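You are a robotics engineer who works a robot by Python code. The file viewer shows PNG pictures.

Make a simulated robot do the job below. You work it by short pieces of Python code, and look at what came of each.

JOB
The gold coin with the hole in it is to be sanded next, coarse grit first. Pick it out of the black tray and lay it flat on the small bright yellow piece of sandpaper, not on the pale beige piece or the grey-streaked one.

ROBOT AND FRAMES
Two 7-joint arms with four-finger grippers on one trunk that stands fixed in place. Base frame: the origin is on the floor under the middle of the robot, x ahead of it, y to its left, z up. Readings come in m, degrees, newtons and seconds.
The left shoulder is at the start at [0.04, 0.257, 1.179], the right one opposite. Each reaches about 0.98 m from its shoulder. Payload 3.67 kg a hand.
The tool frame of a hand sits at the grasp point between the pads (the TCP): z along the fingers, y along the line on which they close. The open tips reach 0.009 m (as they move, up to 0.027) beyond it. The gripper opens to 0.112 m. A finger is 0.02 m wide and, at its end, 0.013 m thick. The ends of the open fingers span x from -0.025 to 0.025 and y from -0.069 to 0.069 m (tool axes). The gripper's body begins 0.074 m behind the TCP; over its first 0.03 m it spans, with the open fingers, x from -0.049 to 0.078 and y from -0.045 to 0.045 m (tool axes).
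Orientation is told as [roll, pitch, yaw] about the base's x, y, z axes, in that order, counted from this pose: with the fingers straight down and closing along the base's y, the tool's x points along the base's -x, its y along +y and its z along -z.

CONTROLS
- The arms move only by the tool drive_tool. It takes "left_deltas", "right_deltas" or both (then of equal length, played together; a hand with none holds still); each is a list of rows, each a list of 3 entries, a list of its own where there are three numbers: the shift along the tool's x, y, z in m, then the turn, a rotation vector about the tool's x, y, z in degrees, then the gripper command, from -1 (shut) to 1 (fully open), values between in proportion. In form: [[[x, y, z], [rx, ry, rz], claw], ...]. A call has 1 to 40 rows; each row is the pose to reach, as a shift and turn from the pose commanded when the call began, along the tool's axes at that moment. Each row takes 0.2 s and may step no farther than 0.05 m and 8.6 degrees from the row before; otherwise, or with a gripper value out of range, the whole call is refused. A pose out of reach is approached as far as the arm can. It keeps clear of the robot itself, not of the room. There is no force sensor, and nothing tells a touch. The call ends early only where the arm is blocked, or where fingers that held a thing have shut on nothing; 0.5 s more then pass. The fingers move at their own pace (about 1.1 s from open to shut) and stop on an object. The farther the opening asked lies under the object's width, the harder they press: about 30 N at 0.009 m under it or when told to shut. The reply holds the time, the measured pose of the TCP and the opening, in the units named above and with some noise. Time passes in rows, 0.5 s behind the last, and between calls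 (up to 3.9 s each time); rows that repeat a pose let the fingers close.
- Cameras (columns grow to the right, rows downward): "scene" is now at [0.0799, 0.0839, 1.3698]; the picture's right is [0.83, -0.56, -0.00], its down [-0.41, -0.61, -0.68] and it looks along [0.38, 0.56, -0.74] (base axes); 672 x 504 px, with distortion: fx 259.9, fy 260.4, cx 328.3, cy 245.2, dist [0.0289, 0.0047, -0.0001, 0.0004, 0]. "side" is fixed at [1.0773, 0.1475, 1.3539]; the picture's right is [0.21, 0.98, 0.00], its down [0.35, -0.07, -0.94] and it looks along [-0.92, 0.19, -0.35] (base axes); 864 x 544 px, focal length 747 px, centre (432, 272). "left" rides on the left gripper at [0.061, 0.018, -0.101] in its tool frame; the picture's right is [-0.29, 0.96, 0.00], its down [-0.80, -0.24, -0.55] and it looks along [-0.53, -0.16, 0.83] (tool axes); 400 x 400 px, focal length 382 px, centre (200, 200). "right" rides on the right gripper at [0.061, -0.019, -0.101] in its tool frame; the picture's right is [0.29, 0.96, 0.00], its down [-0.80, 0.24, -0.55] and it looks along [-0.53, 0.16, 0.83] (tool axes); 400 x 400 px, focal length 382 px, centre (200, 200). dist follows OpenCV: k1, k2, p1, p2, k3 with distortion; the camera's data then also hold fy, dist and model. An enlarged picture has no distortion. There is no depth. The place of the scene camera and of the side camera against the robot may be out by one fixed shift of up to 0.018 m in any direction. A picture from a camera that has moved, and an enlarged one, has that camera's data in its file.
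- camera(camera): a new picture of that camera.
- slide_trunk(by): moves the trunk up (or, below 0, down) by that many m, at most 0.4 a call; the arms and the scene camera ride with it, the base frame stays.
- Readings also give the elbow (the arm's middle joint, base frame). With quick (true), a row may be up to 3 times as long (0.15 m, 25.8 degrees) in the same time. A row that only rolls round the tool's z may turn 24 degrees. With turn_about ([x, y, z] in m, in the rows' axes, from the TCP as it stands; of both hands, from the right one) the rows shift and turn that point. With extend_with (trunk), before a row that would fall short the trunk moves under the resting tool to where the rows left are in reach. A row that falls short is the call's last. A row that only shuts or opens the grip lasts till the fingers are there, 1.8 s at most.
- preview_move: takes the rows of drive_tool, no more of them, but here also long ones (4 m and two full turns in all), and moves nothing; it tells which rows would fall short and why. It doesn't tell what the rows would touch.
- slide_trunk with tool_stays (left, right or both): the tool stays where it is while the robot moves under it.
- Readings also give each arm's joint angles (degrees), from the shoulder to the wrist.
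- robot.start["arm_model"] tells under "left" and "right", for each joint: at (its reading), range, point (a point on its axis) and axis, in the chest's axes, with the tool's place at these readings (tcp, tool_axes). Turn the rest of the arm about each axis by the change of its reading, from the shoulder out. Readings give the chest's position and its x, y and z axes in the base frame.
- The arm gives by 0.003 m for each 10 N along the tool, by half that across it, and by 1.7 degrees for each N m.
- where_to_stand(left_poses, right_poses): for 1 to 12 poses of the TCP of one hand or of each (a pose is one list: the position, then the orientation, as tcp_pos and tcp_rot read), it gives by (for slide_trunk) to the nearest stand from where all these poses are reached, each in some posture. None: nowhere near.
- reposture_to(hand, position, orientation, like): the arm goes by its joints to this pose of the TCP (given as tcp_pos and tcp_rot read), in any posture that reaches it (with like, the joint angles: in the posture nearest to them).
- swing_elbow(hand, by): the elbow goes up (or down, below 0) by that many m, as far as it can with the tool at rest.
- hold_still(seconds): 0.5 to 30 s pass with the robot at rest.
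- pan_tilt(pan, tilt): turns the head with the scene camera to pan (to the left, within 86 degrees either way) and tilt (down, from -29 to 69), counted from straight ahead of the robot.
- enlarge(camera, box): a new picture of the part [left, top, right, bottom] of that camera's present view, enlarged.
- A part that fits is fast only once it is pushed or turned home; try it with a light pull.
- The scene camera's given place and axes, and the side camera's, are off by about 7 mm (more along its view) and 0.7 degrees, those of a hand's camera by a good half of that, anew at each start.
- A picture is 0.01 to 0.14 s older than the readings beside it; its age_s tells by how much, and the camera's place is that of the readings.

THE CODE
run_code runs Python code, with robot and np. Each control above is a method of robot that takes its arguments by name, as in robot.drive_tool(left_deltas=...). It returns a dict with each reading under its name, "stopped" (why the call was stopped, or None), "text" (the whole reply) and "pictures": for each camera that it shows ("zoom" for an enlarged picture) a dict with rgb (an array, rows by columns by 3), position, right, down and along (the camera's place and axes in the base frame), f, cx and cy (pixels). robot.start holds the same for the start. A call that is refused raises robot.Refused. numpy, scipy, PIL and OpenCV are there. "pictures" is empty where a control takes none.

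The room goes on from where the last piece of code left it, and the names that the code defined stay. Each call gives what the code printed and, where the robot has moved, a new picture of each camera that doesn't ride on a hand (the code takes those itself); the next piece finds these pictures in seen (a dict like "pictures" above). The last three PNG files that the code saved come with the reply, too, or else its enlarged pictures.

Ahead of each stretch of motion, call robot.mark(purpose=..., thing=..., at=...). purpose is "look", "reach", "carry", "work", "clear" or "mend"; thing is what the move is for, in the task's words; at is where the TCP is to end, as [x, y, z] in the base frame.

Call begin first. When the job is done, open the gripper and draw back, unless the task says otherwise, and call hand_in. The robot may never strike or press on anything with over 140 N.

Request:
begin()

```text
The code runs in /workdir/runs/start0.
time_s: 0.0
left_tcp_pos: [0.4301, 0.576, 1.1417]
left_tcp_rot: [-0.1, 0.1, 0.1]
left_finger_gap: 0.1119
left_joint angles: [34.0, 92.7, -10.0, 100.2, 96.8, -113.1, 10.5]
left_elbow: [0.0613, 0.6088, 1.2045]
right_tcp_pos: [0.5063, 0.0442, 1.1785]
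right_tcp_rot: [-0.1, 0.1, 0.0]
right_finger_gap: 0.1118
right_joint angles: [100.1, 13.6, -70.9, 86.4, -81.0, 111.6, -103.9]
right_elbow: [0.382, -0.3089, 1.2508]
trunk travel left (down, up): [-0.3, 0.214]
chest position: [0.0042, 0.0029, 1.1782]
chest axes: [[1.0, 0.0004, -0.004], [-0.0004, 1.0, -0.0024], [0.004, 0.0024, 1.0]]
head pan, tilt: [56.0, 47.2]
at 0 s; pictures: scene, side
```

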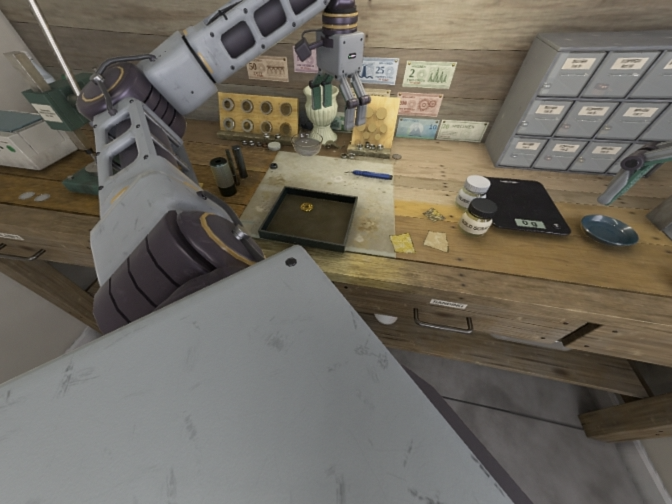

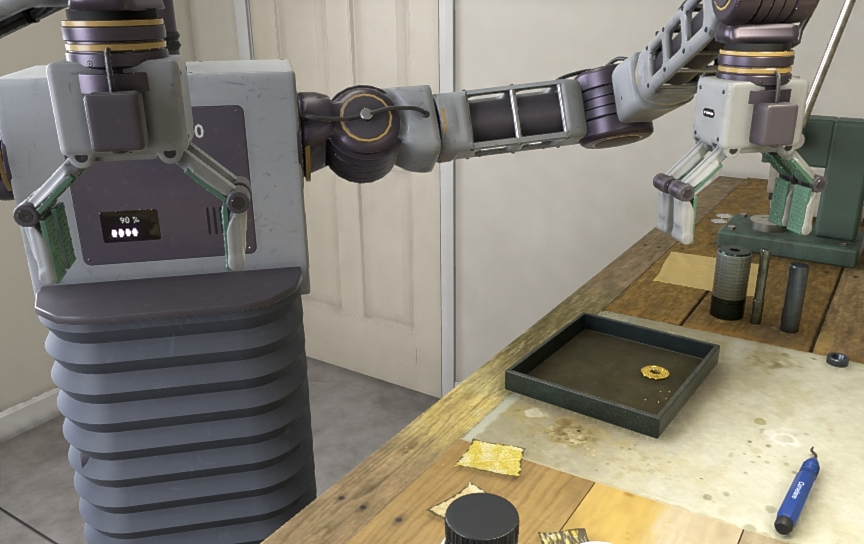

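```python
from PIL import Image
import cv2
print(robot.start.keys())
for k,v in robot.start['pictures'].items():
    print(k,{a:b for a,b in v.items() if a!='rgb'})
print(robot.start['arm_model'])
z1=robot.enlarge(camera='scene',box=[250,160,370,260])['pictures']['zoom']
z2=robot.enlarge(camera='scene',box=[370,190,470,270])['pictures']['zoom']
z3=robot.enlarge(camera='side',box=[490,290,730,450])['pictures']['zoom']
for z in (z1,z2,z3): print(z['rgb'].shape,{a:b for a,b in z.items() if a!='rgb'})
```

```text
dict_keys(['stopped', 'text', 'time_s', 'left_tcp_pos', 'left_tcp_rot', 'left_finger_gap', 'left_joint angles', 'left_elbow', 'right_tcp_pos', 'right_tcp_rot', 'right_finger_gap', 'right_joint angles', 'right_elbow', 'trunk travel left (down, up)', 'chest position', 'chest axes', 'head pan, tilt', 'pictures', 'arm_model'])
scene {'position': array([0.0799, 0.0839, 1.3698]), 'right': array([ 0.829 , -0.5592, -0.002 ]), 'down': array([-0.4132, -0.6101, -0.6761]), 'along': array([ 0.3769,  0.5613, -0.7368]), 'f': 259.9, 'cx': 328.3, 'cy': 245.2, 'fy': 260.4, 'dist': array([ 0.0289,  0.0047, -0.0001,  0.0004,  0.    ]), 'model': 'radial', 'age_s': 0.045}
right {'position': array([0.4447, 0.0278, 1.28  ]), 'right': array([-2.879e-01,  9.576e-01,  5.000e-04]), 'down': array([0.7986, 0.2398, 0.552 ]), 'along': array([ 0.5285,  0.1593, -0.8339]), 'f': 382.1, 'cx': 200.0, 'cy': 200.0, 'age_s': 0.035}
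left {'position': array([0.3689, 0.5946, 1.2428]), 'right': array([ 0.2865,  0.9581, -0.0019]), 'down': array([ 0.7987, -0.2377,  0.5528]), 'along': array([ 0.5292, -0.1598, -0.8334]), 'f': 382.1, 'cx': 200.0, 'cy': 200.0, 'age_s': 0.054}
side {'position': array([1.0773, 0.1475, 1.3539]), 'right': array([0.2057, 0.9786, 0.    ]), 'down': array([ 0.3466, -0.0728, -0.9352]), 'along': array([-0.9152,  0.1924, -0.3542]), 'f': 747.3, 'cx': 432.0, 'cy': 272.0, 'age_s': 0.108}
{'left': {'at': [34.02, 92.74, -9.97, 100.16, 96.83, -113.1, 10.55], 'range': [[-66.0, 170.0], [-23.0, 147.0], [-147.0, 147.0], [2.0, 144.0], [-164.0, 164.0], [-115.0, 115.0], [-172.0, 172.0]], 'point': [[0.0353, 0.1782, 0.0015], [0.0353, 0.2537, 0.0017], [0.0324, 0.359, 0.0061], [0.0553, 0.605, 0.0297], [0.175, 0.6152, 0.0842], [0.42, 0.5693, 0.1922], [0.4203, 0.5695, 0.1372]], 'axis': [[0.0, -1.0, -0.0024], [0.8266, -0.0014, 0.5628], [0.0269, -0.9988, -0.0419], [0.4105, 0.0492, -0.9105], [-0.9019, 0.1689, -0.3975], [-0.1822, -0.9833, -0.0046], [-0.0064, -0.0035, 1.0]], 'slides': [False, False, False, False, False, False, False], 'tcp': [0.4214, 0.5701, -0.0293], 'tool_axes': [[-1.0, -0.0009, -0.0064], [-0.0009, 1.0, 0.0035], [0.0064, 0.0035, -1.0]]}, 'right': {'at': [100.08, 13.58, -70.91, 86.39, -81.04, 111.65, -103.86], 'range': [[-66.0, 170.0], [-23.0, 147.0], [-147.0, 147.0], [2.0, 144.0], [-164.0, 164.0], [-115.0, 115.0], [-172.0, 172.0]], 'point': [[0.0353, -0.1839, 0.0006], [0.0353, -0.2594, 0.0004], [0.1361, -0.2842, 0.0187], [0.3766, -0.3124, 0.0732], [0.4352, -0.2067, 0.1258], [0.4949, 0.0381, 0.2274], [0.4953, 0.0383, 0.1724]], 'axis': [[0.0, -1.0, -0.0024], [0.1791, 0.0024, -0.9838], [0.9563, -0.2353, 0.1735], [-0.2448, -0.3201, 0.9152], [0.2198, 0.9011, 0.3739], [-0.9709, 0.2392, -0.0059],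 [0.007, 0.0038, -1.0]], 'slides': [False, False, False, False, False, False, False], 'tcp': [0.4965, 0.039, 0.0059], 'tool_axes': [[-1.0, -0.0003, -0.007], [-0.0003, 1.0, 0.0038], [0.007, 0.0038, -1.0]]}}
(506, 672, 3) {'position': array([0.0799, 0.0839, 1.3698]), 'right': array([ 0.829 , -0.5592, -0.002 ]), 'down': array([-0.4132, -0.6101, -0.6761]), 'along': array([ 0.3769,  0.5613, -0.7368]), 'f': 1320.5, 'cx': 428.5, 'cy': 430.6, 'age_s': 0.045}
(506, 672, 3) {'position': array([0.0799, 0.0839, 1.3698]), 'right': array([ 0.829 , -0.5592, -0.002 ]), 'down': array([-0.4132, -0.6101, -0.6761]), 'along': array([ 0.3769,  0.5613, -0.7368]), 'f': 1648.3, 'cx': -241.1, 'cy': 348.5, 'age_s': 0.045}
(544, 864, 3) {'position': array([1.0773, 0.1475, 1.3539]), 'right': array([0.2057, 0.9786, 0.    ]), 'down': array([ 0.3466, -0.0728, -0.9352]), 'along': array([-0.9152,  0.1924, -0.3542]), 'f': 2540.9, 'cx': -173.2, 'cy': -61.2, 'age_s': 0.108}
at 0 s; pictures: 002_zoom.png, 003_zoom.png, 004_zoom.png
```

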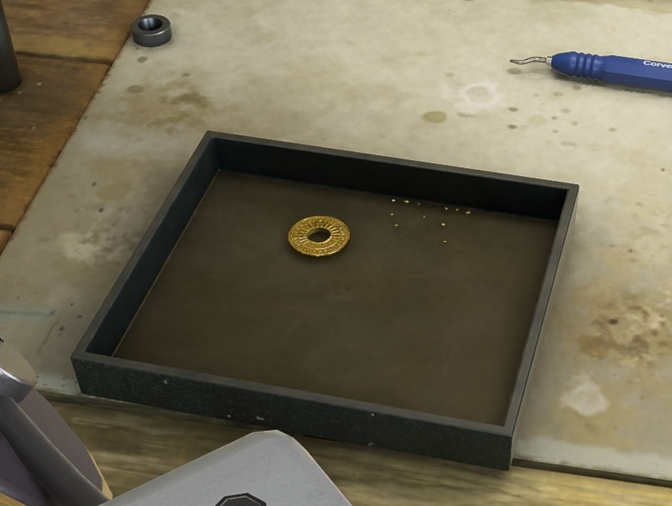

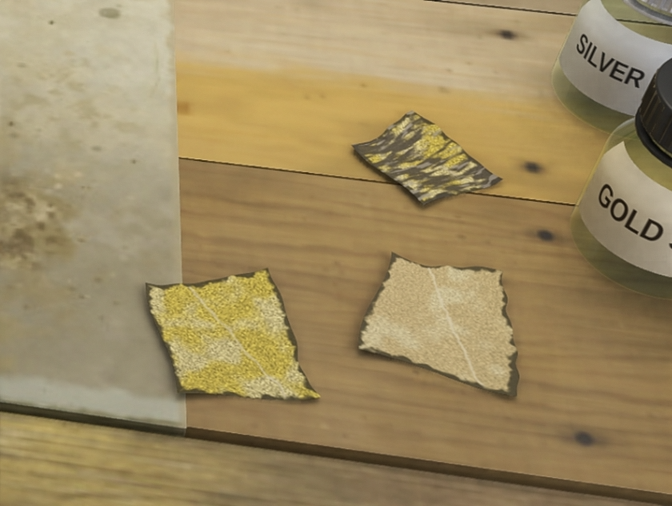

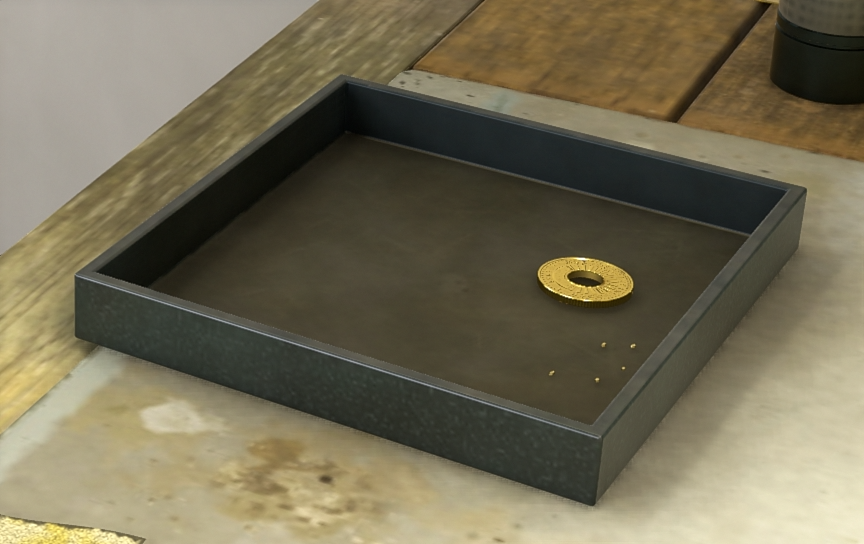

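```python
def ray(p,u,v):
    d=p['along']+p['right']*(u-p['cx'])/p['f']+p['down']*(v-p['cy'])/p.get('fy',p['f'])
    return np.array(p['position']),d/np.linalg.norm(d)
def tri(*rs):
    A=np.zeros((3,3));b=np.zeros(3)
    for o,d in rs:
        M=np.eye(3)-np.outer(d,d);A+=M;b+=M@o
    x=np.linalg.solve(A,b)
    return x,[round(float(np.linalg.norm(np.cross(x-o,d))),4) for o,d in rs]
def onz(p,u,v,z):
    o,d=ray(p,u,v);return o+d*(z-o[2])/d[2]
def proj(p,x):
    r=np.array(x)-p['position'];w=r@p['along']
    return np.array([p['cx']+p['f']*(r@p['right'])/w,p['cy']+p['f']*(r@p['down'])/w])
np.set_printoptions(precision=4,suppress=True)
for n,a,b in [('coin',(319,235),(585,278)),('farL',(208,131),(806,188)),('farR',(579,184),(601,437)),('nearR',(512,436),(75,275)),('nearL',(72,358),(342,75)),('nearRbot',(509,470),(76,337))]:
    print(n,tri(ray(z1,*a),ray(z3,*b)))
z4=robot.enlarge(camera='side',box=[410,420,610,544])['pictures']['zoom']
L0=robot.camera(camera='left')['pictures']['left']
R0=robot.camera(camera='right')['pictures']['right']
Image.fromarray(np.hstack([L0['rgb'],R0['rgb']])).resize((1600,800),Image.LANCZOS).save('hands.png')
Image.fromarray(z4['rgb']).save('z4.png')
z5=robot.enlarge(camera='side',box=[625,352,685,392])['pictures']['zoom']
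Image.fromarray(z5['rgb']).save('z5.png')
```

```text
coin (array([0.3422, 0.5796, 0.9178]), [0.0, 0.0])
farL (array([0.3269, 0.6736, 0.9365]), [0.0002, 0.0002])
farR (array([0.4686, 0.5171, 0.9369]), [0.0001, 0.0001])
nearR (array([0.3316, 0.392 , 0.9343]), [0.0001, 0.0001])
nearL (array([0.1895, 0.5492, 0.9339]), [0.0002, 0.0002])
nearRbot (array([0.332, 0.393, 0.91 ]), [0.0, 0.0])
at 0 s; pictures: hands.png, z4.png, z5.png
```

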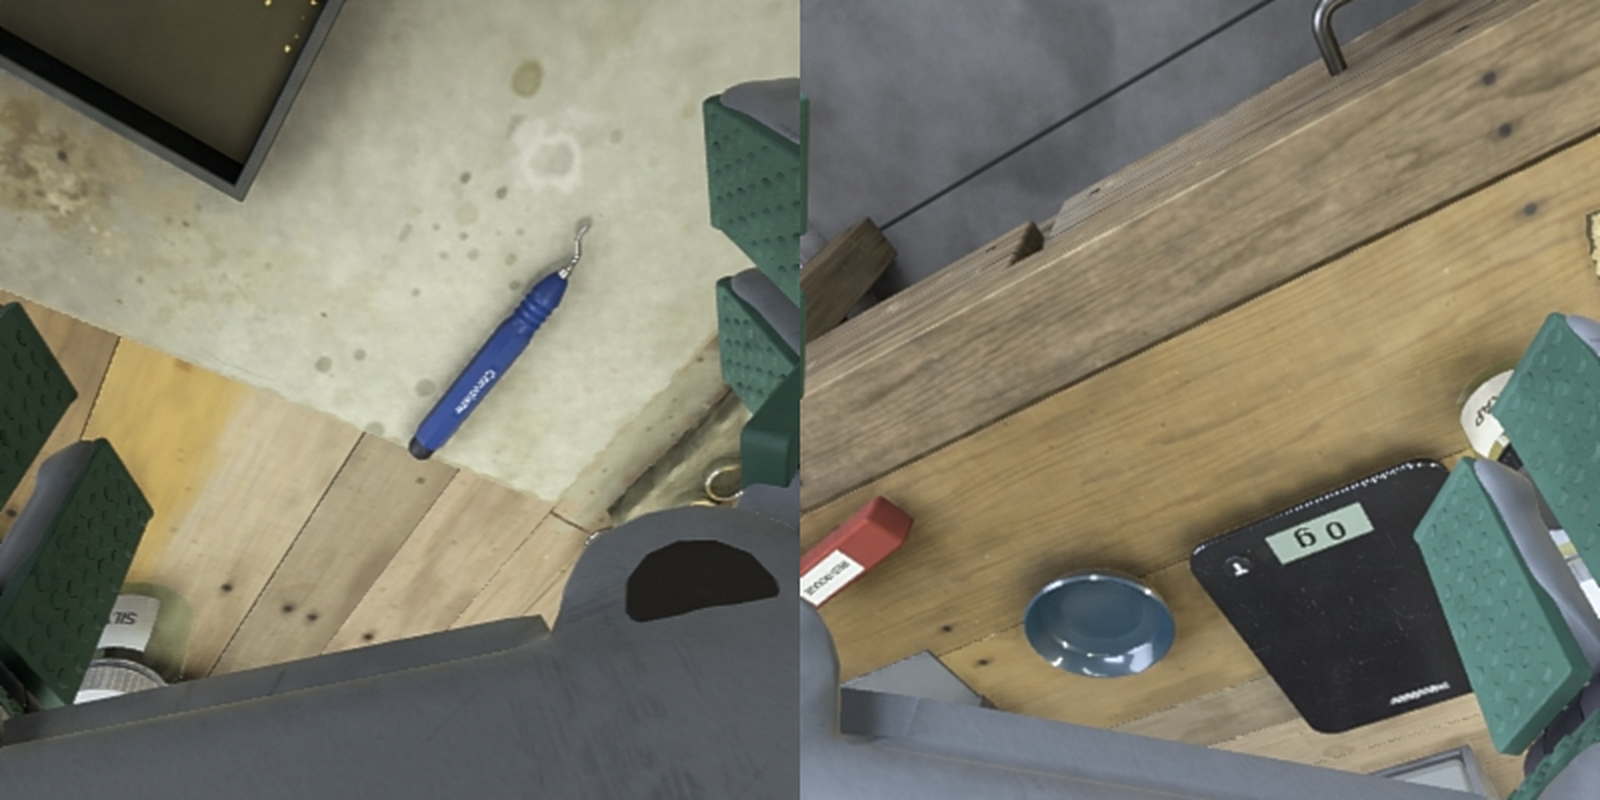

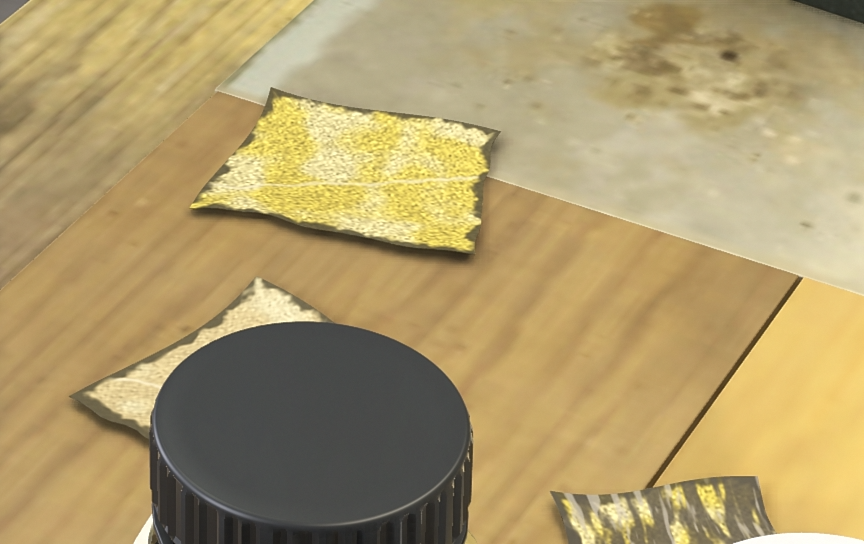

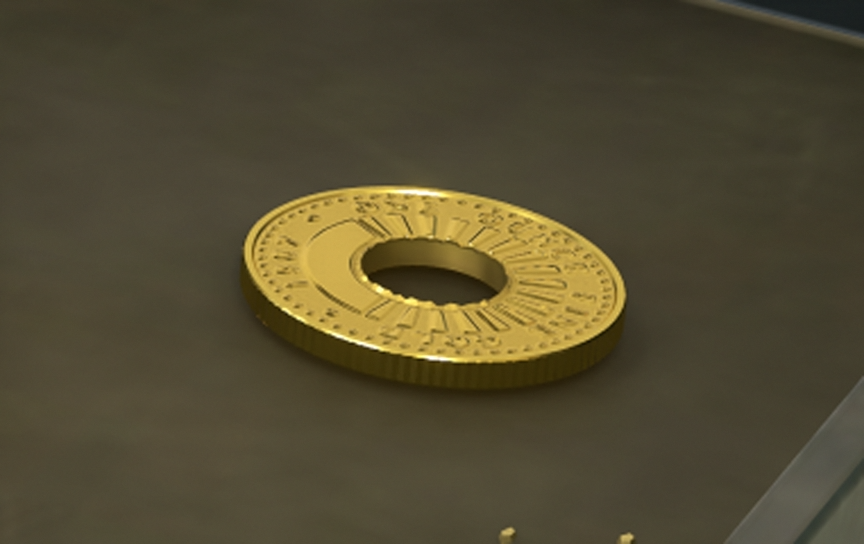

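```python
for n,a,b in [('y1',(146,283),(501,130)),('y2',(269,268),(473,254)),('y3',(320,399),(191,208)),('y4',(180,392),(271,87)),('matcorner',(186,428),(217,91)),('matseam',(179,158),(801,277))]:
    print(n,tri(ray(z2,*a),ray(z4,*b)))
zc=0.9178
for uv in [(243,256),(627,291),(400,186),(470,361)]: print(onz(z5,*uv,zc))
print('diam',np.linalg.norm(onz(z5,243,256,zc)-onz(z5,627,291,zc)))
c=onz(z5,470,361,zc);print(proj(z5,c),proj(z5,c-[0,0,0.003]))
print('farR 3 cams',tri(ray(z1,579,184),ray(L0,241/2,200/2)),tri(ray(z3,601,437),ray(L0,241/2,200/2)))
print('floor corner',tri(ray(z1,219,170),ray(z3,757,238)))
g1=robot.enlarge(camera='side',box=[640,120,850,260])['pictures']['zoom']
g2=robot.enlarge(camera='scene',box=[285,40,405,140])['pictures']['zoom']
g3=robot.enlarge(camera='side',box=[0,120,280,300])['pictures']['zoom']
```

```text
y1 (array([0.458 , 0.3761, 0.9131]), [0.0002, 0.0002])
y2 (array([0.5032, 0.3546, 0.9136]), [0.0001, 0.0001])
y3 (array([0.4708, 0.2972, 0.9115]), [0.0003, 0.0003])
y4 (array([0.4293, 0.3273, 0.9132]), [0.0001, 0.0001])
matcorner (array([0.4221, 0.3156, 0.9091]), [0.0001, 0.0001])
matseam (array([0.5226, 0.4245, 0.9109]), [0.0, 0.0])
[0.3364 0.5642 0.9178]
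[0.3495 0.5947 0.9178]
[0.3271 0.5843 0.9178]
[0.3584 0.5748 0.9178]
diam 0.03318843871319185
[470.0086 361.4274] [466.3653 391.545 ]
farR 3 cams (array([0.4509, 0.5036, 0.9509]), [0.0045, 0.0045]) (array([0.4572, 0.5107, 0.9346]), [0.0114, 0.0114])
floor corner (array([0.3244, 0.6591, 0.9176]), [0.0015, 0.0015])
at 0 s; pictures: 009_zoom.png, 010_zoom.png, 011_zoom.png
```

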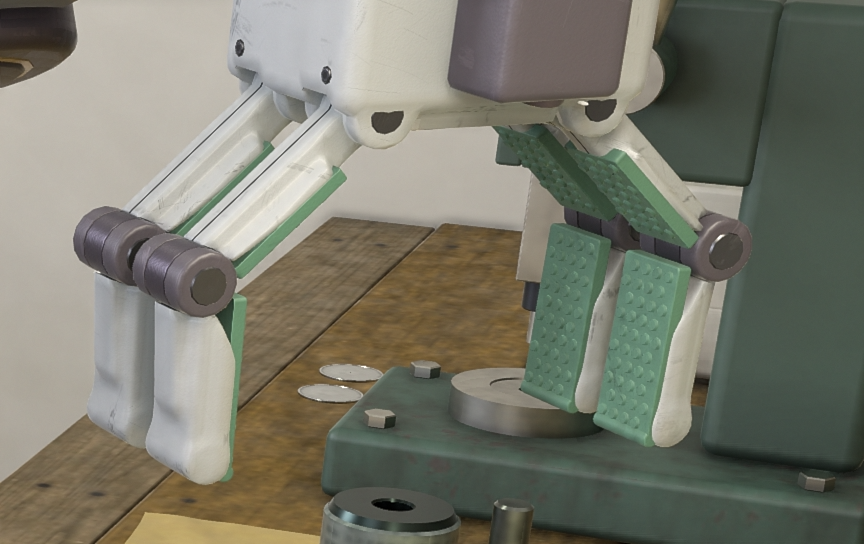

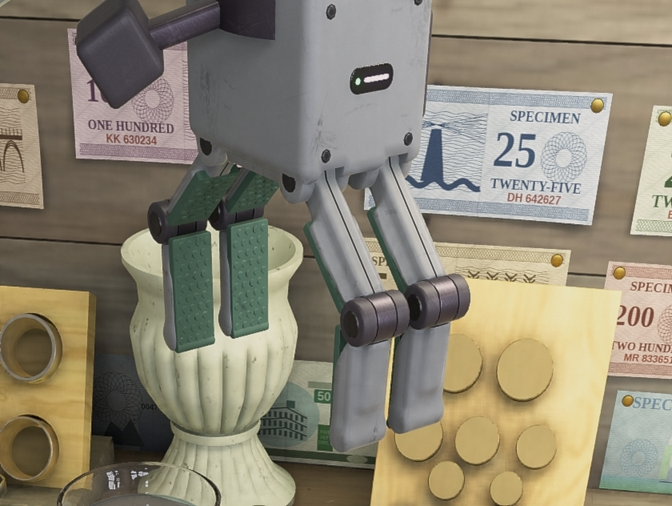

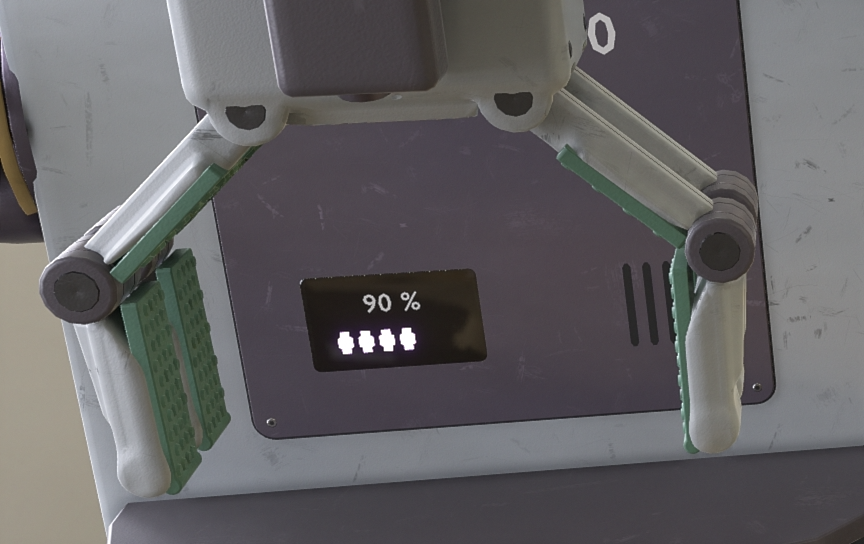

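```python
T=np.array(robot.start['left_tcp_pos'])
for a,b,dx in [((521,391),(177,351),-.025),((572,412),(214,346),-.005),((593,424),(233,337),.005),((648,446),(268,331),.025)]:
    x,r=tri(ray(g1,*a),ray(g2,*b));e=T+[dx,.056,-.009]
    print(x,r,x-e,proj(g1,e),proj(g2,e),proj(L0,e)*2)
h1=robot.enlarge(camera='side',box=[750,165,830,245])['pictures']['zoom']
h2=robot.enlarge(camera='scene',box=[305,75,350,120])['pictures']['zoom']
h3=robot.enlarge(camera='left',box=[260,20,400,230])['pictures']['zoom']
```

```text
[0.4176 0.6443 1.1285] [0.0005, 0.0005] [ 0.0125  0.0123 -0.0042] [455.3971 364.0214] [167.9287 357.2624] [738.0014 102.5842]
[0.4377 0.6449 1.1275] [0.0006, 0.0006] [ 0.0126  0.0129 -0.0052] [500.4688 384.8187] [205.6902 347.4637] [744.9391 235.5044]
[0.448  0.6441 1.1285] [0.0004, 0.0004] [ 0.0129  0.0121 -0.0042] [523.8196 395.5933] [224.2246 342.6543] [747.9521 293.231 ]
[0.468  0.6449 1.1279] [0.0005, 0.0005] [ 0.0129  0.0129 -0.0048] [572.2514 417.941 ] [260.6213 333.2098] [753.2501 394.7347]
at 0 s; pictures: 012_zoom.png, 013_zoom.png, 014_zoom.png
```

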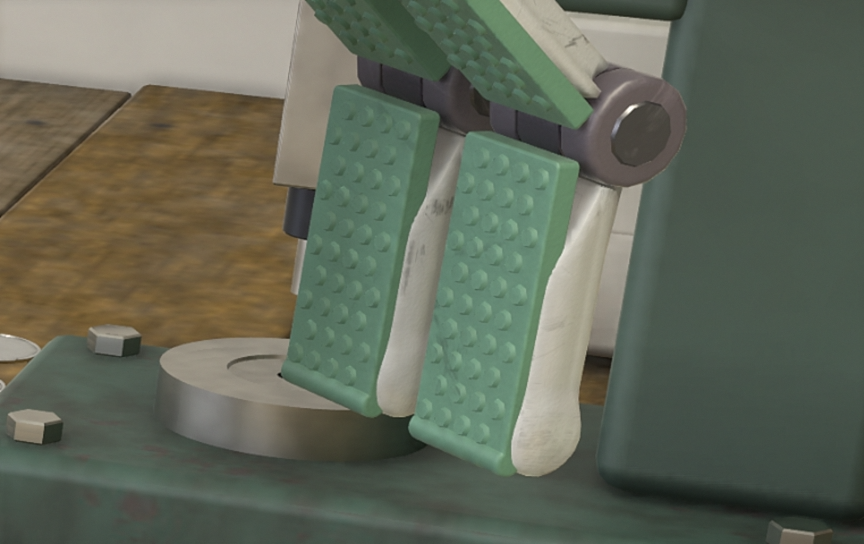

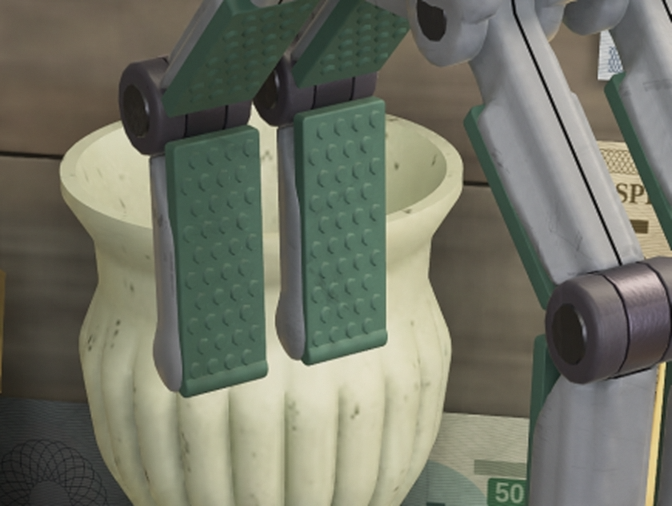

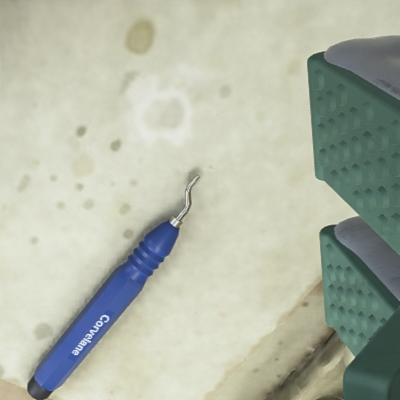

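```python
from scipy.spatial.transform import Rotation as Rot, Slerp
RD=np.diag([-1.,1,-1])
def Rof(rpy): return Rot.from_euler('xyz',rpy,degrees=True).as_matrix()@RD
cmd={'p':np.array(robot.start['left_tcp_pos']),'R':Rof(robot.start['left_tcp_rot']),'g':1.0}
def claw(gap): return gap/0.112*2-1
def rows_of(poses):
    out=[]
    for p,R,g in poses:
        out.append([[float(a) for a in cmd['R'].T@(np.array(p)-cmd['p'])],[float(a) for a in Rot.from_matrix(cmd['R'].T@R).as_rotvec(degrees=True)],float(g)])
    return out
def line(p,R,g,n,ease=True):
    sl=Slerp([0,1],Rot.from_matrix([cmd['R'],R]));out=[]
    for i in range(1,n+1):
        t=i/n; s=t*t*(3-2*t) if ease else t
        out.append((cmd['p']+(np.array(p)-cmd['p'])*s,sl(min(s,1)).as_matrix(),cmd['g']+(g-cmd['g'])*s))
    return out
def go(poses):
    r=robot.drive_tool(left_deltas=rows_of(poses))
    cmd['p'],cmd['R'],cmd['g']=np.array(poses[-1][0]),poses[-1][1],poses[-1][2]
    print(r['text']);return r
off=np.array([0.0127,0.0125,-0.0046])
coin=np.array([0.3425,0.5795,0.9178])-off
paper=np.array([0.4653,0.3388,0.912])-off
RG=Rof([0,0,42])
pv=robot.preview_move(left_deltas=rows_of([(coin+[0,0,0.10],RG,0),(coin+[0,0,0.024],RG,0),(coin+[0,0,0.08],RG,-1),(paper+[0,0,0.08],RG,-1),(paper+[0,0,0.027],RG,-1),(paper+[0,0,0.16],RG,0)]))
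print(pv['text'])
print('jar',onz(z4,312,425,0.99)-off, onz(z2,640,260,0.91)-off)
```

```text
every row is in reach
jar [0.6302 0.2642 0.9946] [0.6192 0.2648 0.9146]
at 0 s; pictures: scene, side
```

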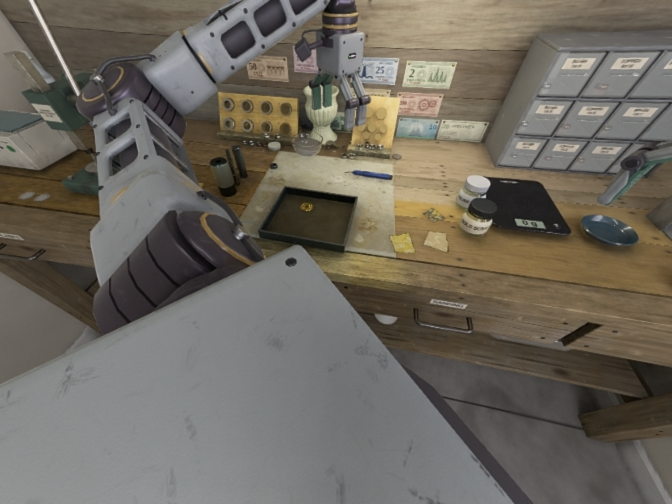

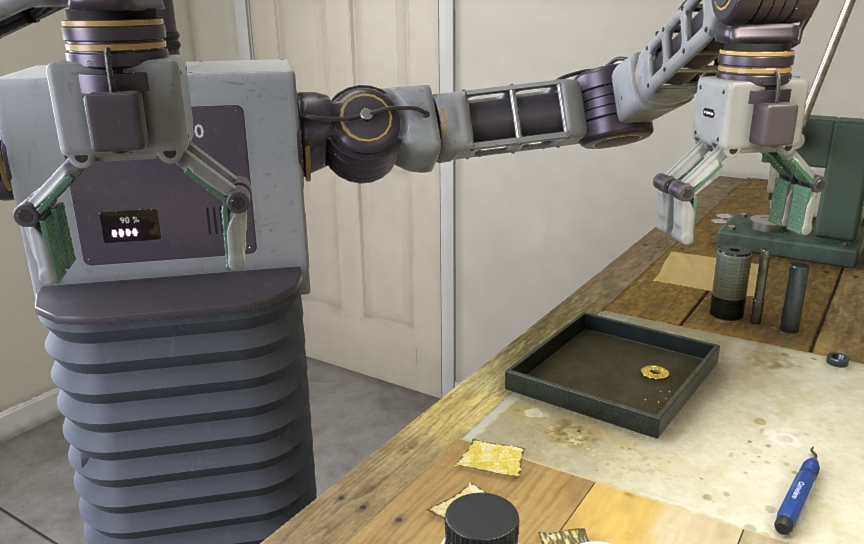

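```python
tgt=np.array([coin[0],coin[1],0.987])
robot.mark(purpose='reach',thing='gold coin with the hole',at=[float(coin[0]),float(coin[1]),0.946])
r1=go(line(tgt,RG,claw(0.052),9))
L1=robot.camera(camera='left')['pictures']['left']
Image.fromarray(L1['rgb']).resize((1200,1200),Image.LANCZOS).save('L1.png')
s1=robot.enlarge(camera='side',box=[580,295,730,400])['pictures']['zoom']
c1=robot.enlarge(camera='scene',box=[272,165,342,222])['pictures']['zoom']
Image.fromarray(s1['rgb']).save('s1.png');Image.fromarray(c1['rgb']).save('c1.png')
```

```text
time_s: 3.0
left_tcp_pos: [0.3297, 0.5663, 0.9887]
left_tcp_rot: [-0.1, -0.1, 41.7]
left_finger_gap: 0.0539
left_joint angles: [42.1, 123.9, -52.7, 122.7, 108.3, -72.4, 46.2]
left_elbow: [-0.061, 0.5639, 1.3209]
right_tcp_pos: [0.506, 0.0439, 1.1785]
right_tcp_rot: [-0.1, 0.1, 0.0]
right_finger_gap: 0.1118
right_joint angles: [100.1, 13.5, -71.0, 86.2, -81.0, 111.7, -104.0]
right_elbow: [0.3839, -0.3091, 1.2511]
left joints allow a turn about the tool's z of: [220.0, -140.0]
trunk travel left (down, up): [-0.3, 0.214]
chest position: [0.0036, 0.002, 1.1771]
chest axes: [[1.0, 0.0, -0.0034], [0.0, 1.0, -0.0022], [0.0034, 0.0022, 1.0]]
head pan, tilt: [56.0, 47.2]
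at 3 s; pictures: scene, side, L1.png, s1.png, c1.png
```

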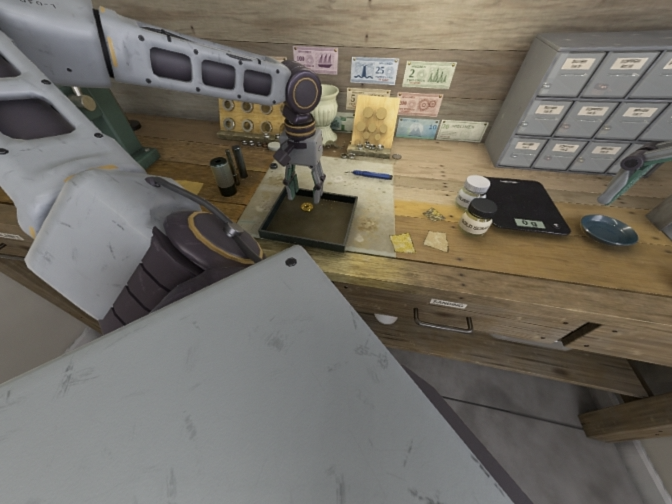

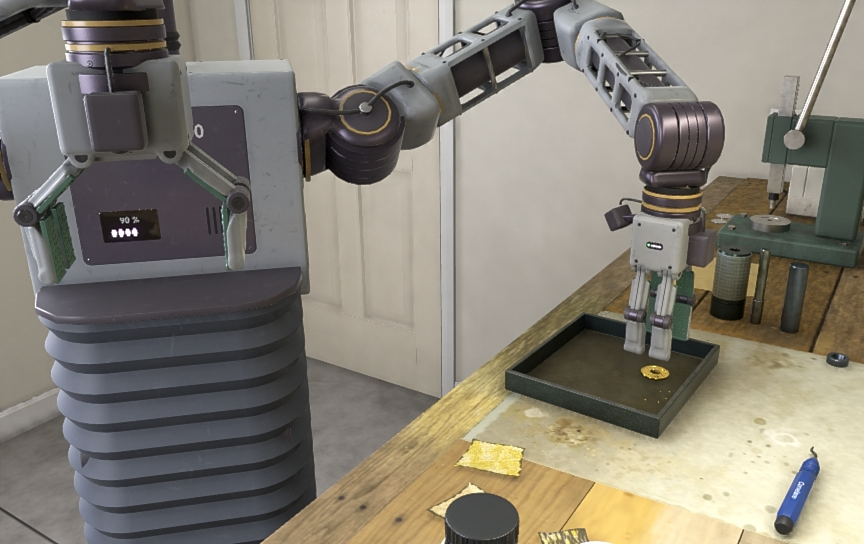

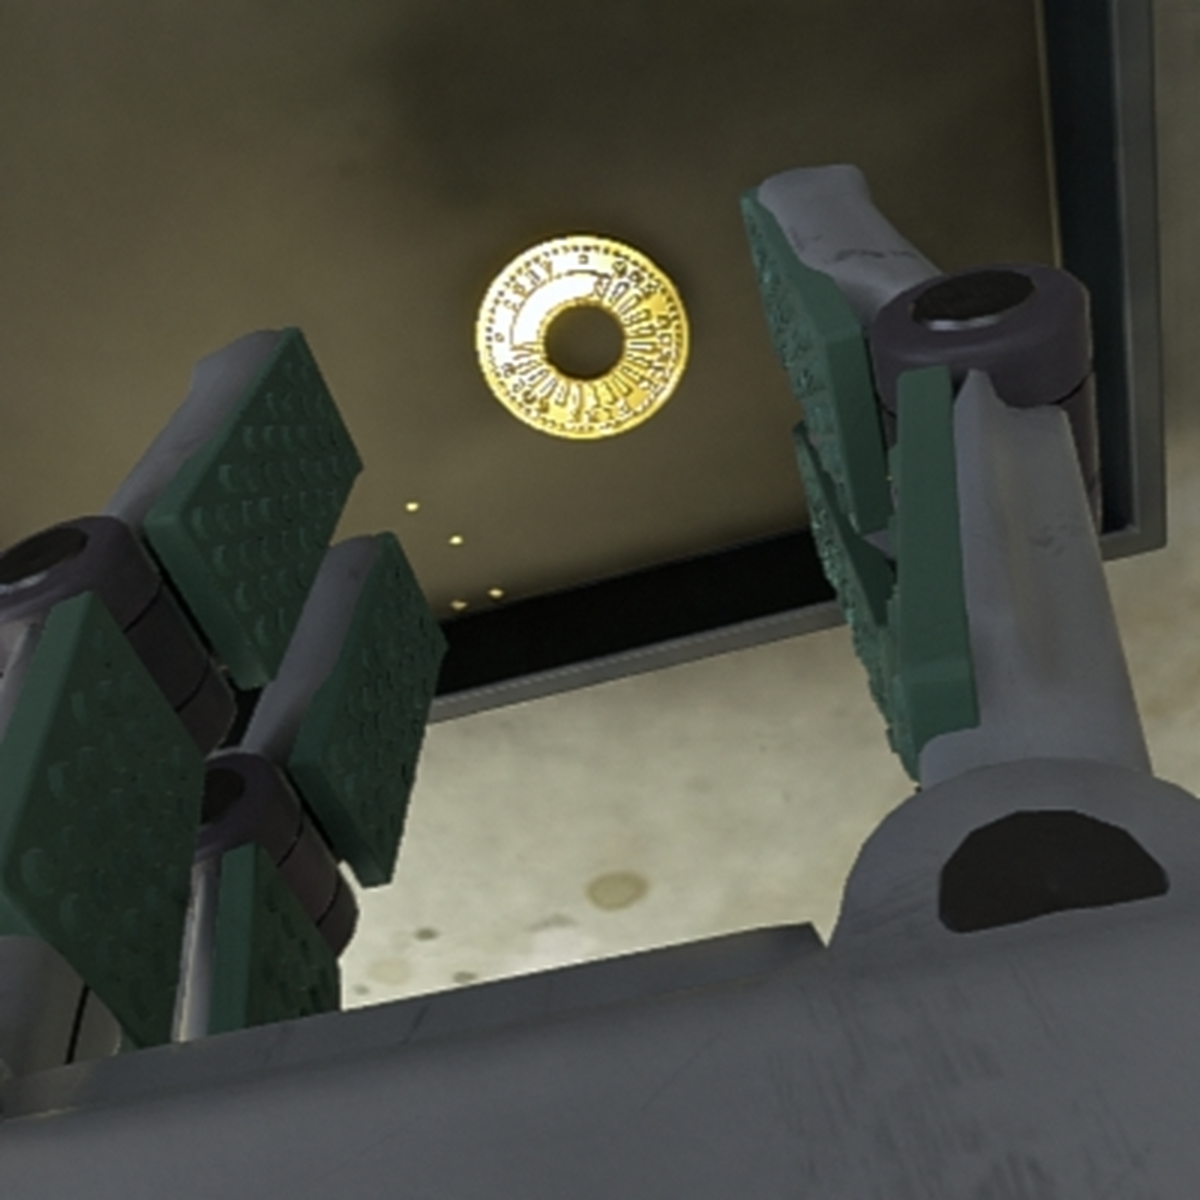

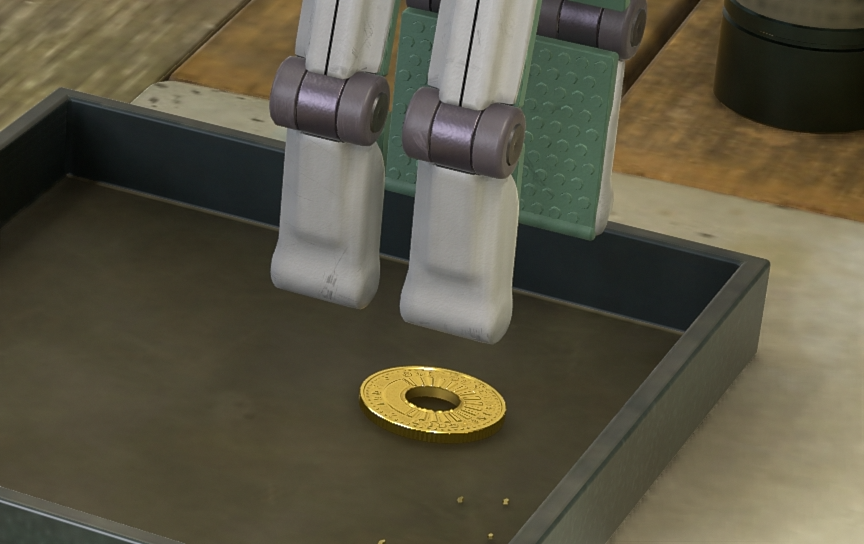

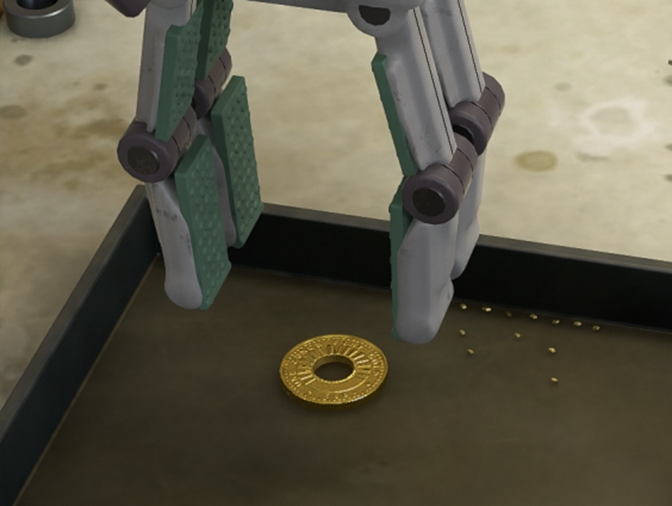

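```python
rr=robot.camera(camera='left');print(rr['text'])
L1b=rr['pictures']['left']
print(L1['position'],L1b['position'],c1['position'],c1['along'])
T1=np.array(r1['left_tcp_pos']);R1=Rof(r1['left_tcp_rot'])
A,ra=tri(ray(s1,592,239),ray(c1,262,211));B,rb=tri(ray(s1,385,189),ray(c1,208,309));C,rc=tri(ray(s1,433,398),ray(c1,334,367))
print(A,ra,B,rb,C,rc)
print('pad mid -> coin, tool axes',R1.T@(C-(A+B)/2), 'AB',R1.T@(A-B))
print('offset',(A+B)/2-(T1+R1@[0,0.027,0.026]))
e1=robot.enlarge(camera='left',box=[80,50,280,250])['pictures']['zoom']
Image.fromarray(e1['rgb']).resize((1200,1200),Image.LANCZOS).save('e1.png')
s1b=robot.enlarge(camera='side',box=[615,318,705,388])['pictures']['zoom']
c1b=robot.enlarge(camera='scene',box=[284,182,326,216])['pictures']['zoom']
Image.fromarray(s1b['rgb']).resize((1728,1088),Image.LANCZOS).save('s1.png');Image.fromarray(c1b['rgb']).resize((1344,1012),Image.LANCZOS).save('c1.png')
```

```text
taken
[0.2694 0.5388 1.089 ] [0.2694 0.5388 1.089 ] [0.0791 0.0836 1.3696] [ 0.3776  0.5613 -0.7365]
[0.3412 0.6162 0.9547] [0.0004, 0.0004] [0.3045 0.5828 0.9543] [0.0001, 0.0001] [0.3424 0.5798 0.9178] [0.0, 0.0]
pad mid -> coin, tool axes [-0.0014 -0.0277  0.0367] AB [-0.0496  0.0005 -0.0003]
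offset [ 0.0111  0.013  -0.0082]
at 3 s; pictures: e1.png, s1.png, c1.png
```

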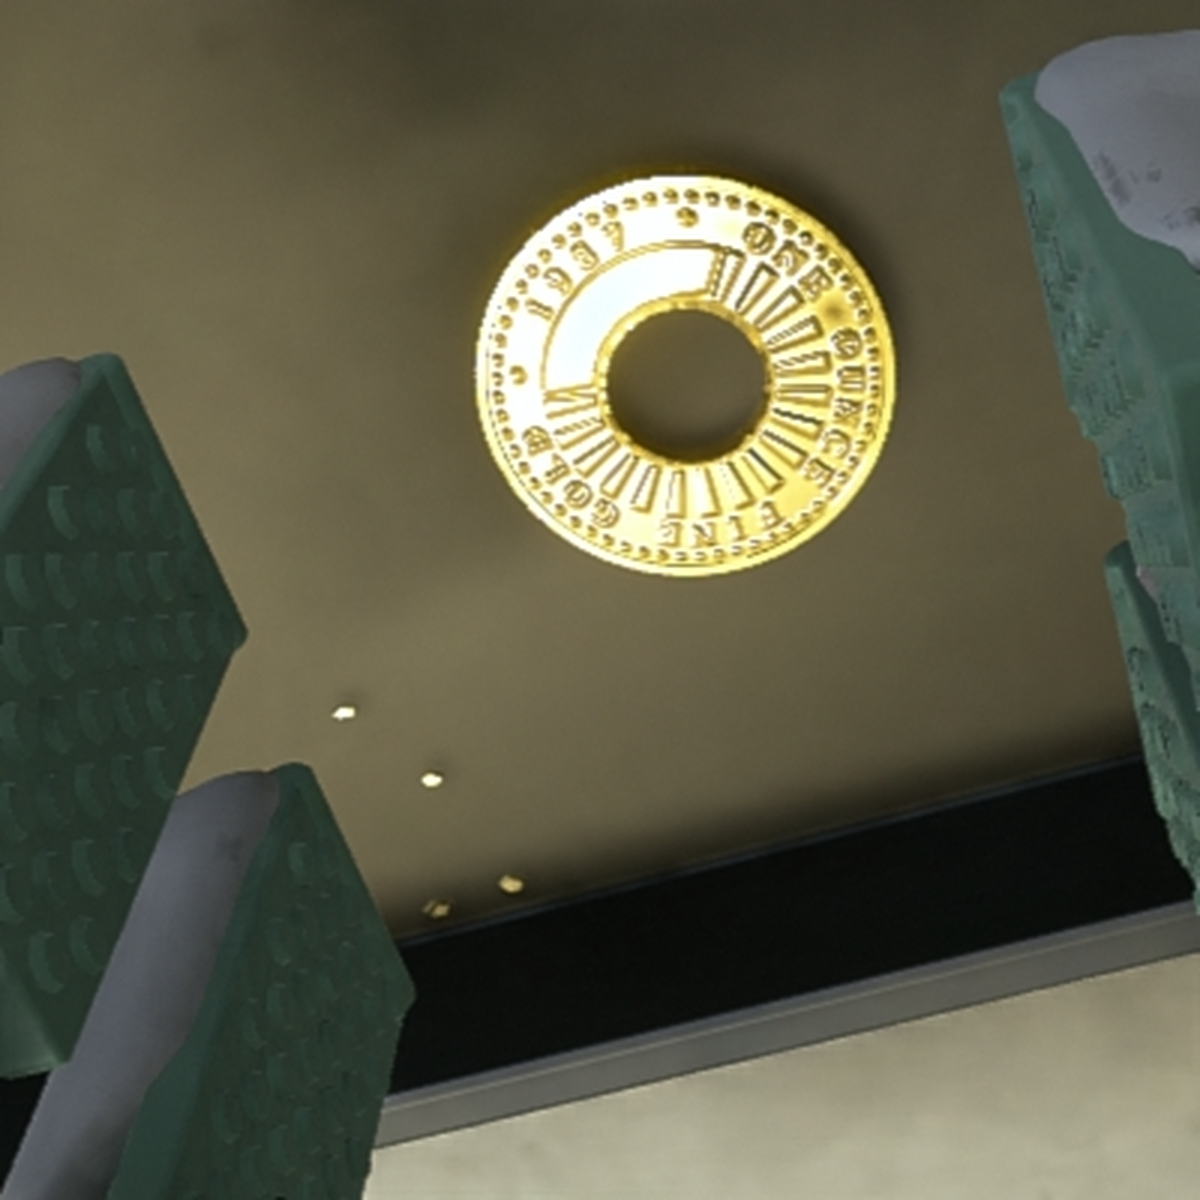

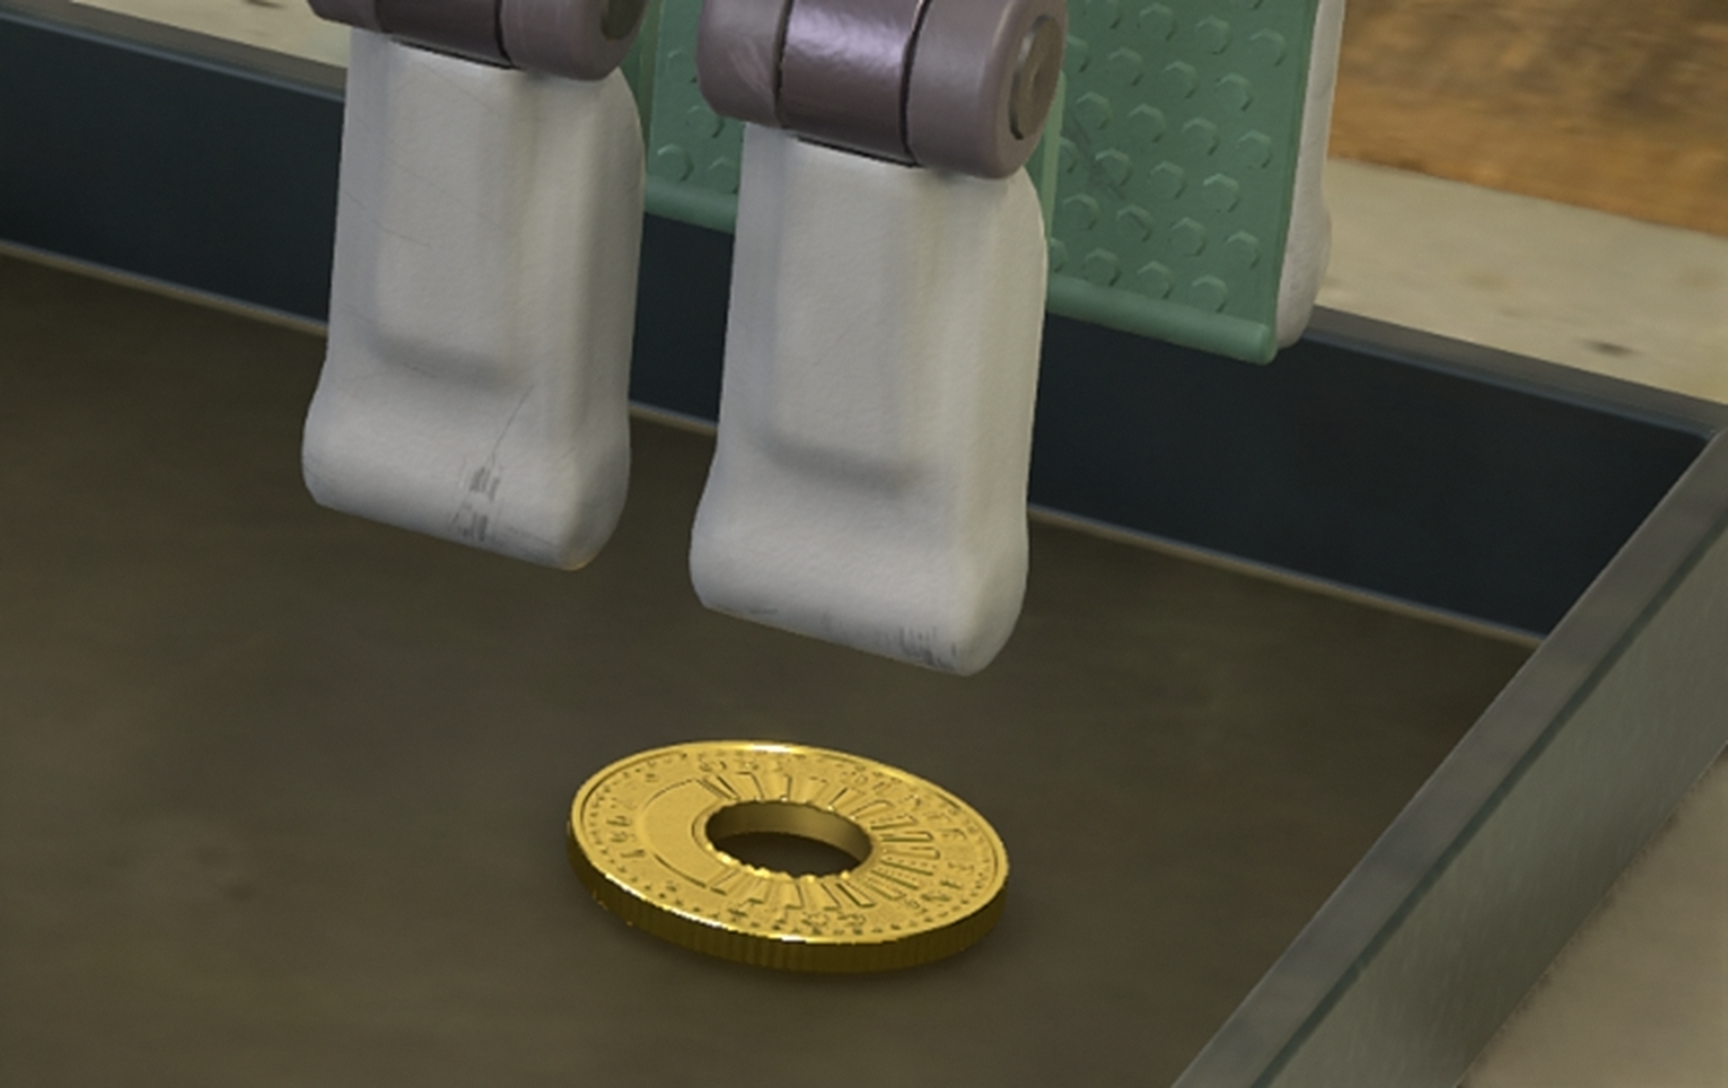

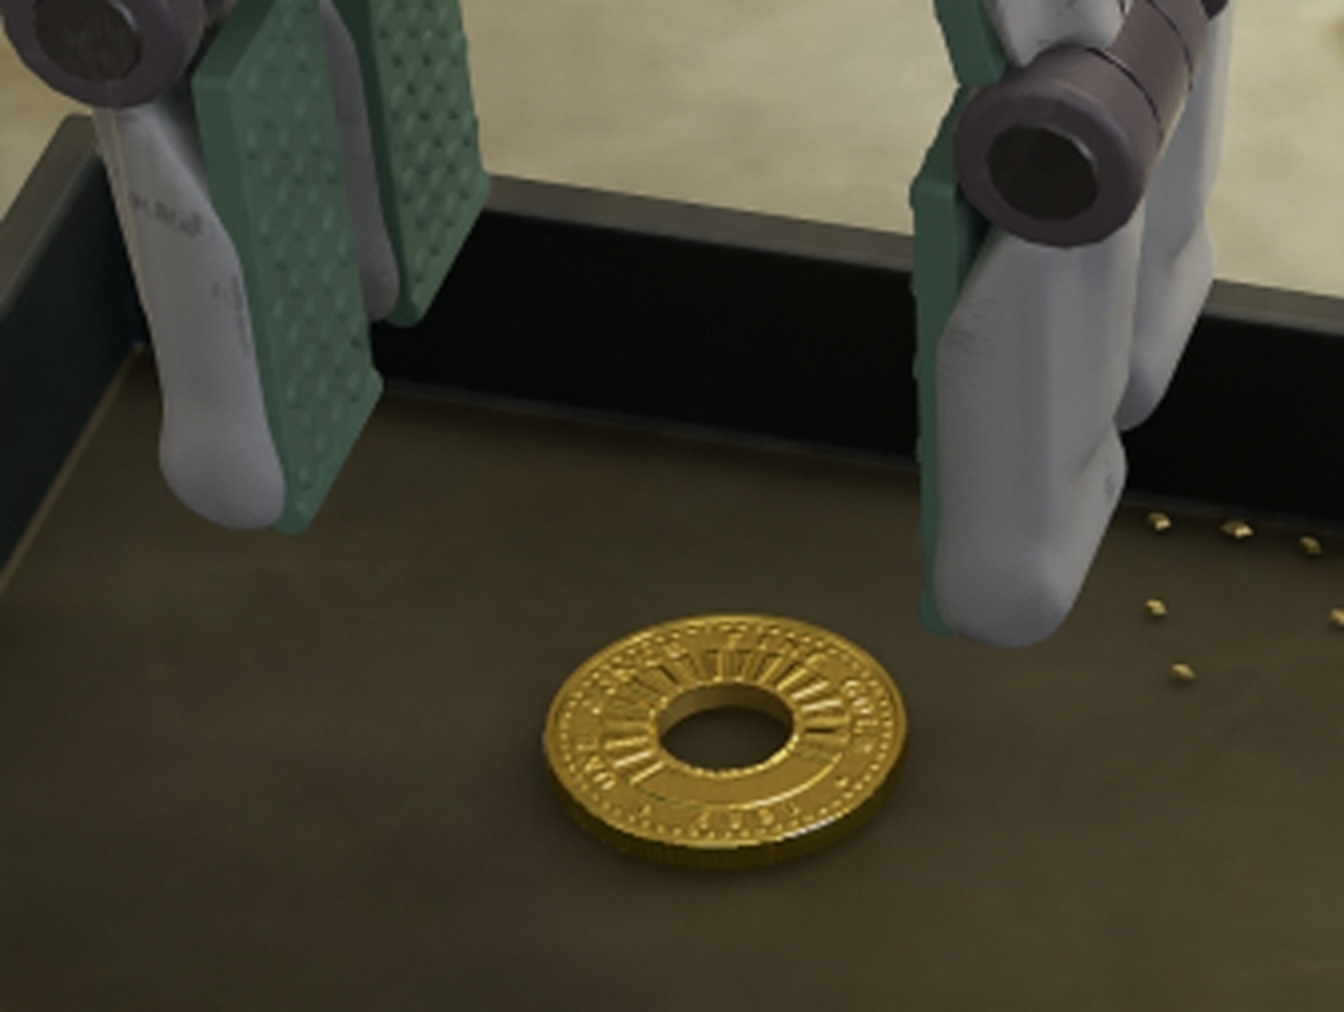

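```python
from scipy.optimize import least_squares
A,ra=tri(ray(s1b,1270/2,362/2),ray(c1b,487/2,195/2));C,rc=tri(ray(s1b,789/2,840/2),ray(c1b,727/2,729/2))
print(A,ra,C,rc,R1.T@(C-A))
for a,b in [((460,499),(462,332)),((506,502),(463,306))]: pass
hg=0.027
pts=np.array([[.025,-hg,.026],[.005,-hg,.026],[-.005,-hg,.026],[-.025,-hg,.026],[.025,hg,.026],[-.005,hg,.026]])
uv=np.array([(118,354),(247,637),(305,764),(415,997),(1000,88),(1105,550)])/3
def camt(p,T,R,x):
    q=dict(p);dR=Rot.from_rotvec(x[3:6]).as_matrix()
    q['position']=R.T@(p['position']-T)+x[:3]
    for k in('right','down','along'):q[k]=dR@R.T@p[k]
    return q
def res(x):
    q=camt(e1,T1,R1,x)
    return np.concatenate([(np.array([proj(q,p) for p in pts])-uv).ravel()/1.0,x[:3]/0.004,x[3:]/0.007])
sol=least_squares(res,np.zeros(6));print(sol.x,sol.fun)
hx=sol.x
q=camt(e1,T1,R1,hx)
for z in (0.060,0.0627,0.065):
    a=onz(q,476/3,378/3,z);b=onz(q,897/3,378/3,z);c=onz(q,686/3,176/3,z);d=onz(q,686/3,577/3,z)
    print(z,(c+d)/2,np.linalg.norm(a-b),np.linalg.norm(c-d))
print('side diam',np.linalg.norm(onz(s1b,568/2,822/2,C[2])-onz(s1b,1009/2,862/2,C[2])),'scene diam',np.linalg.norm(onz(c1b,546/2,738/2,C[2])-onz(c1b,907/2,722/2,C[2])))
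```

```text
[0.3418 0.6164 0.955 ] [0.0001, 0.0001] [0.3425 0.5797 0.9175] [0.0001, 0.0001] [ 0.024  -0.0278  0.0374]
[-0.0011  0.0019 -0.0057 -0.0025 -0.0052 -0.0024] [-0.5486 -0.8717  0.5768  0.2005  0.9905  0.563  -0.0566 -0.0887 -0.363
 -0.8067 -0.4382  1.2204 -0.265   0.4644 -1.4358 -0.354  -0.742  -0.3371]
0.06 [0.0005 0.0008 0.06  ] 0.03190324501813912 0.031820088223914994
0.0627 [-0.0005  0.0005  0.0627] 0.032421567589636754 0.03233705977160939
0.065 [-0.0014  0.0002  0.065 ] 0.032863101632023606 0.03277744294186757
side diam 0.03336922487839628 scene diam 0.03303737024748414
at 3 s; pictures: none, as the robot has not moved
```

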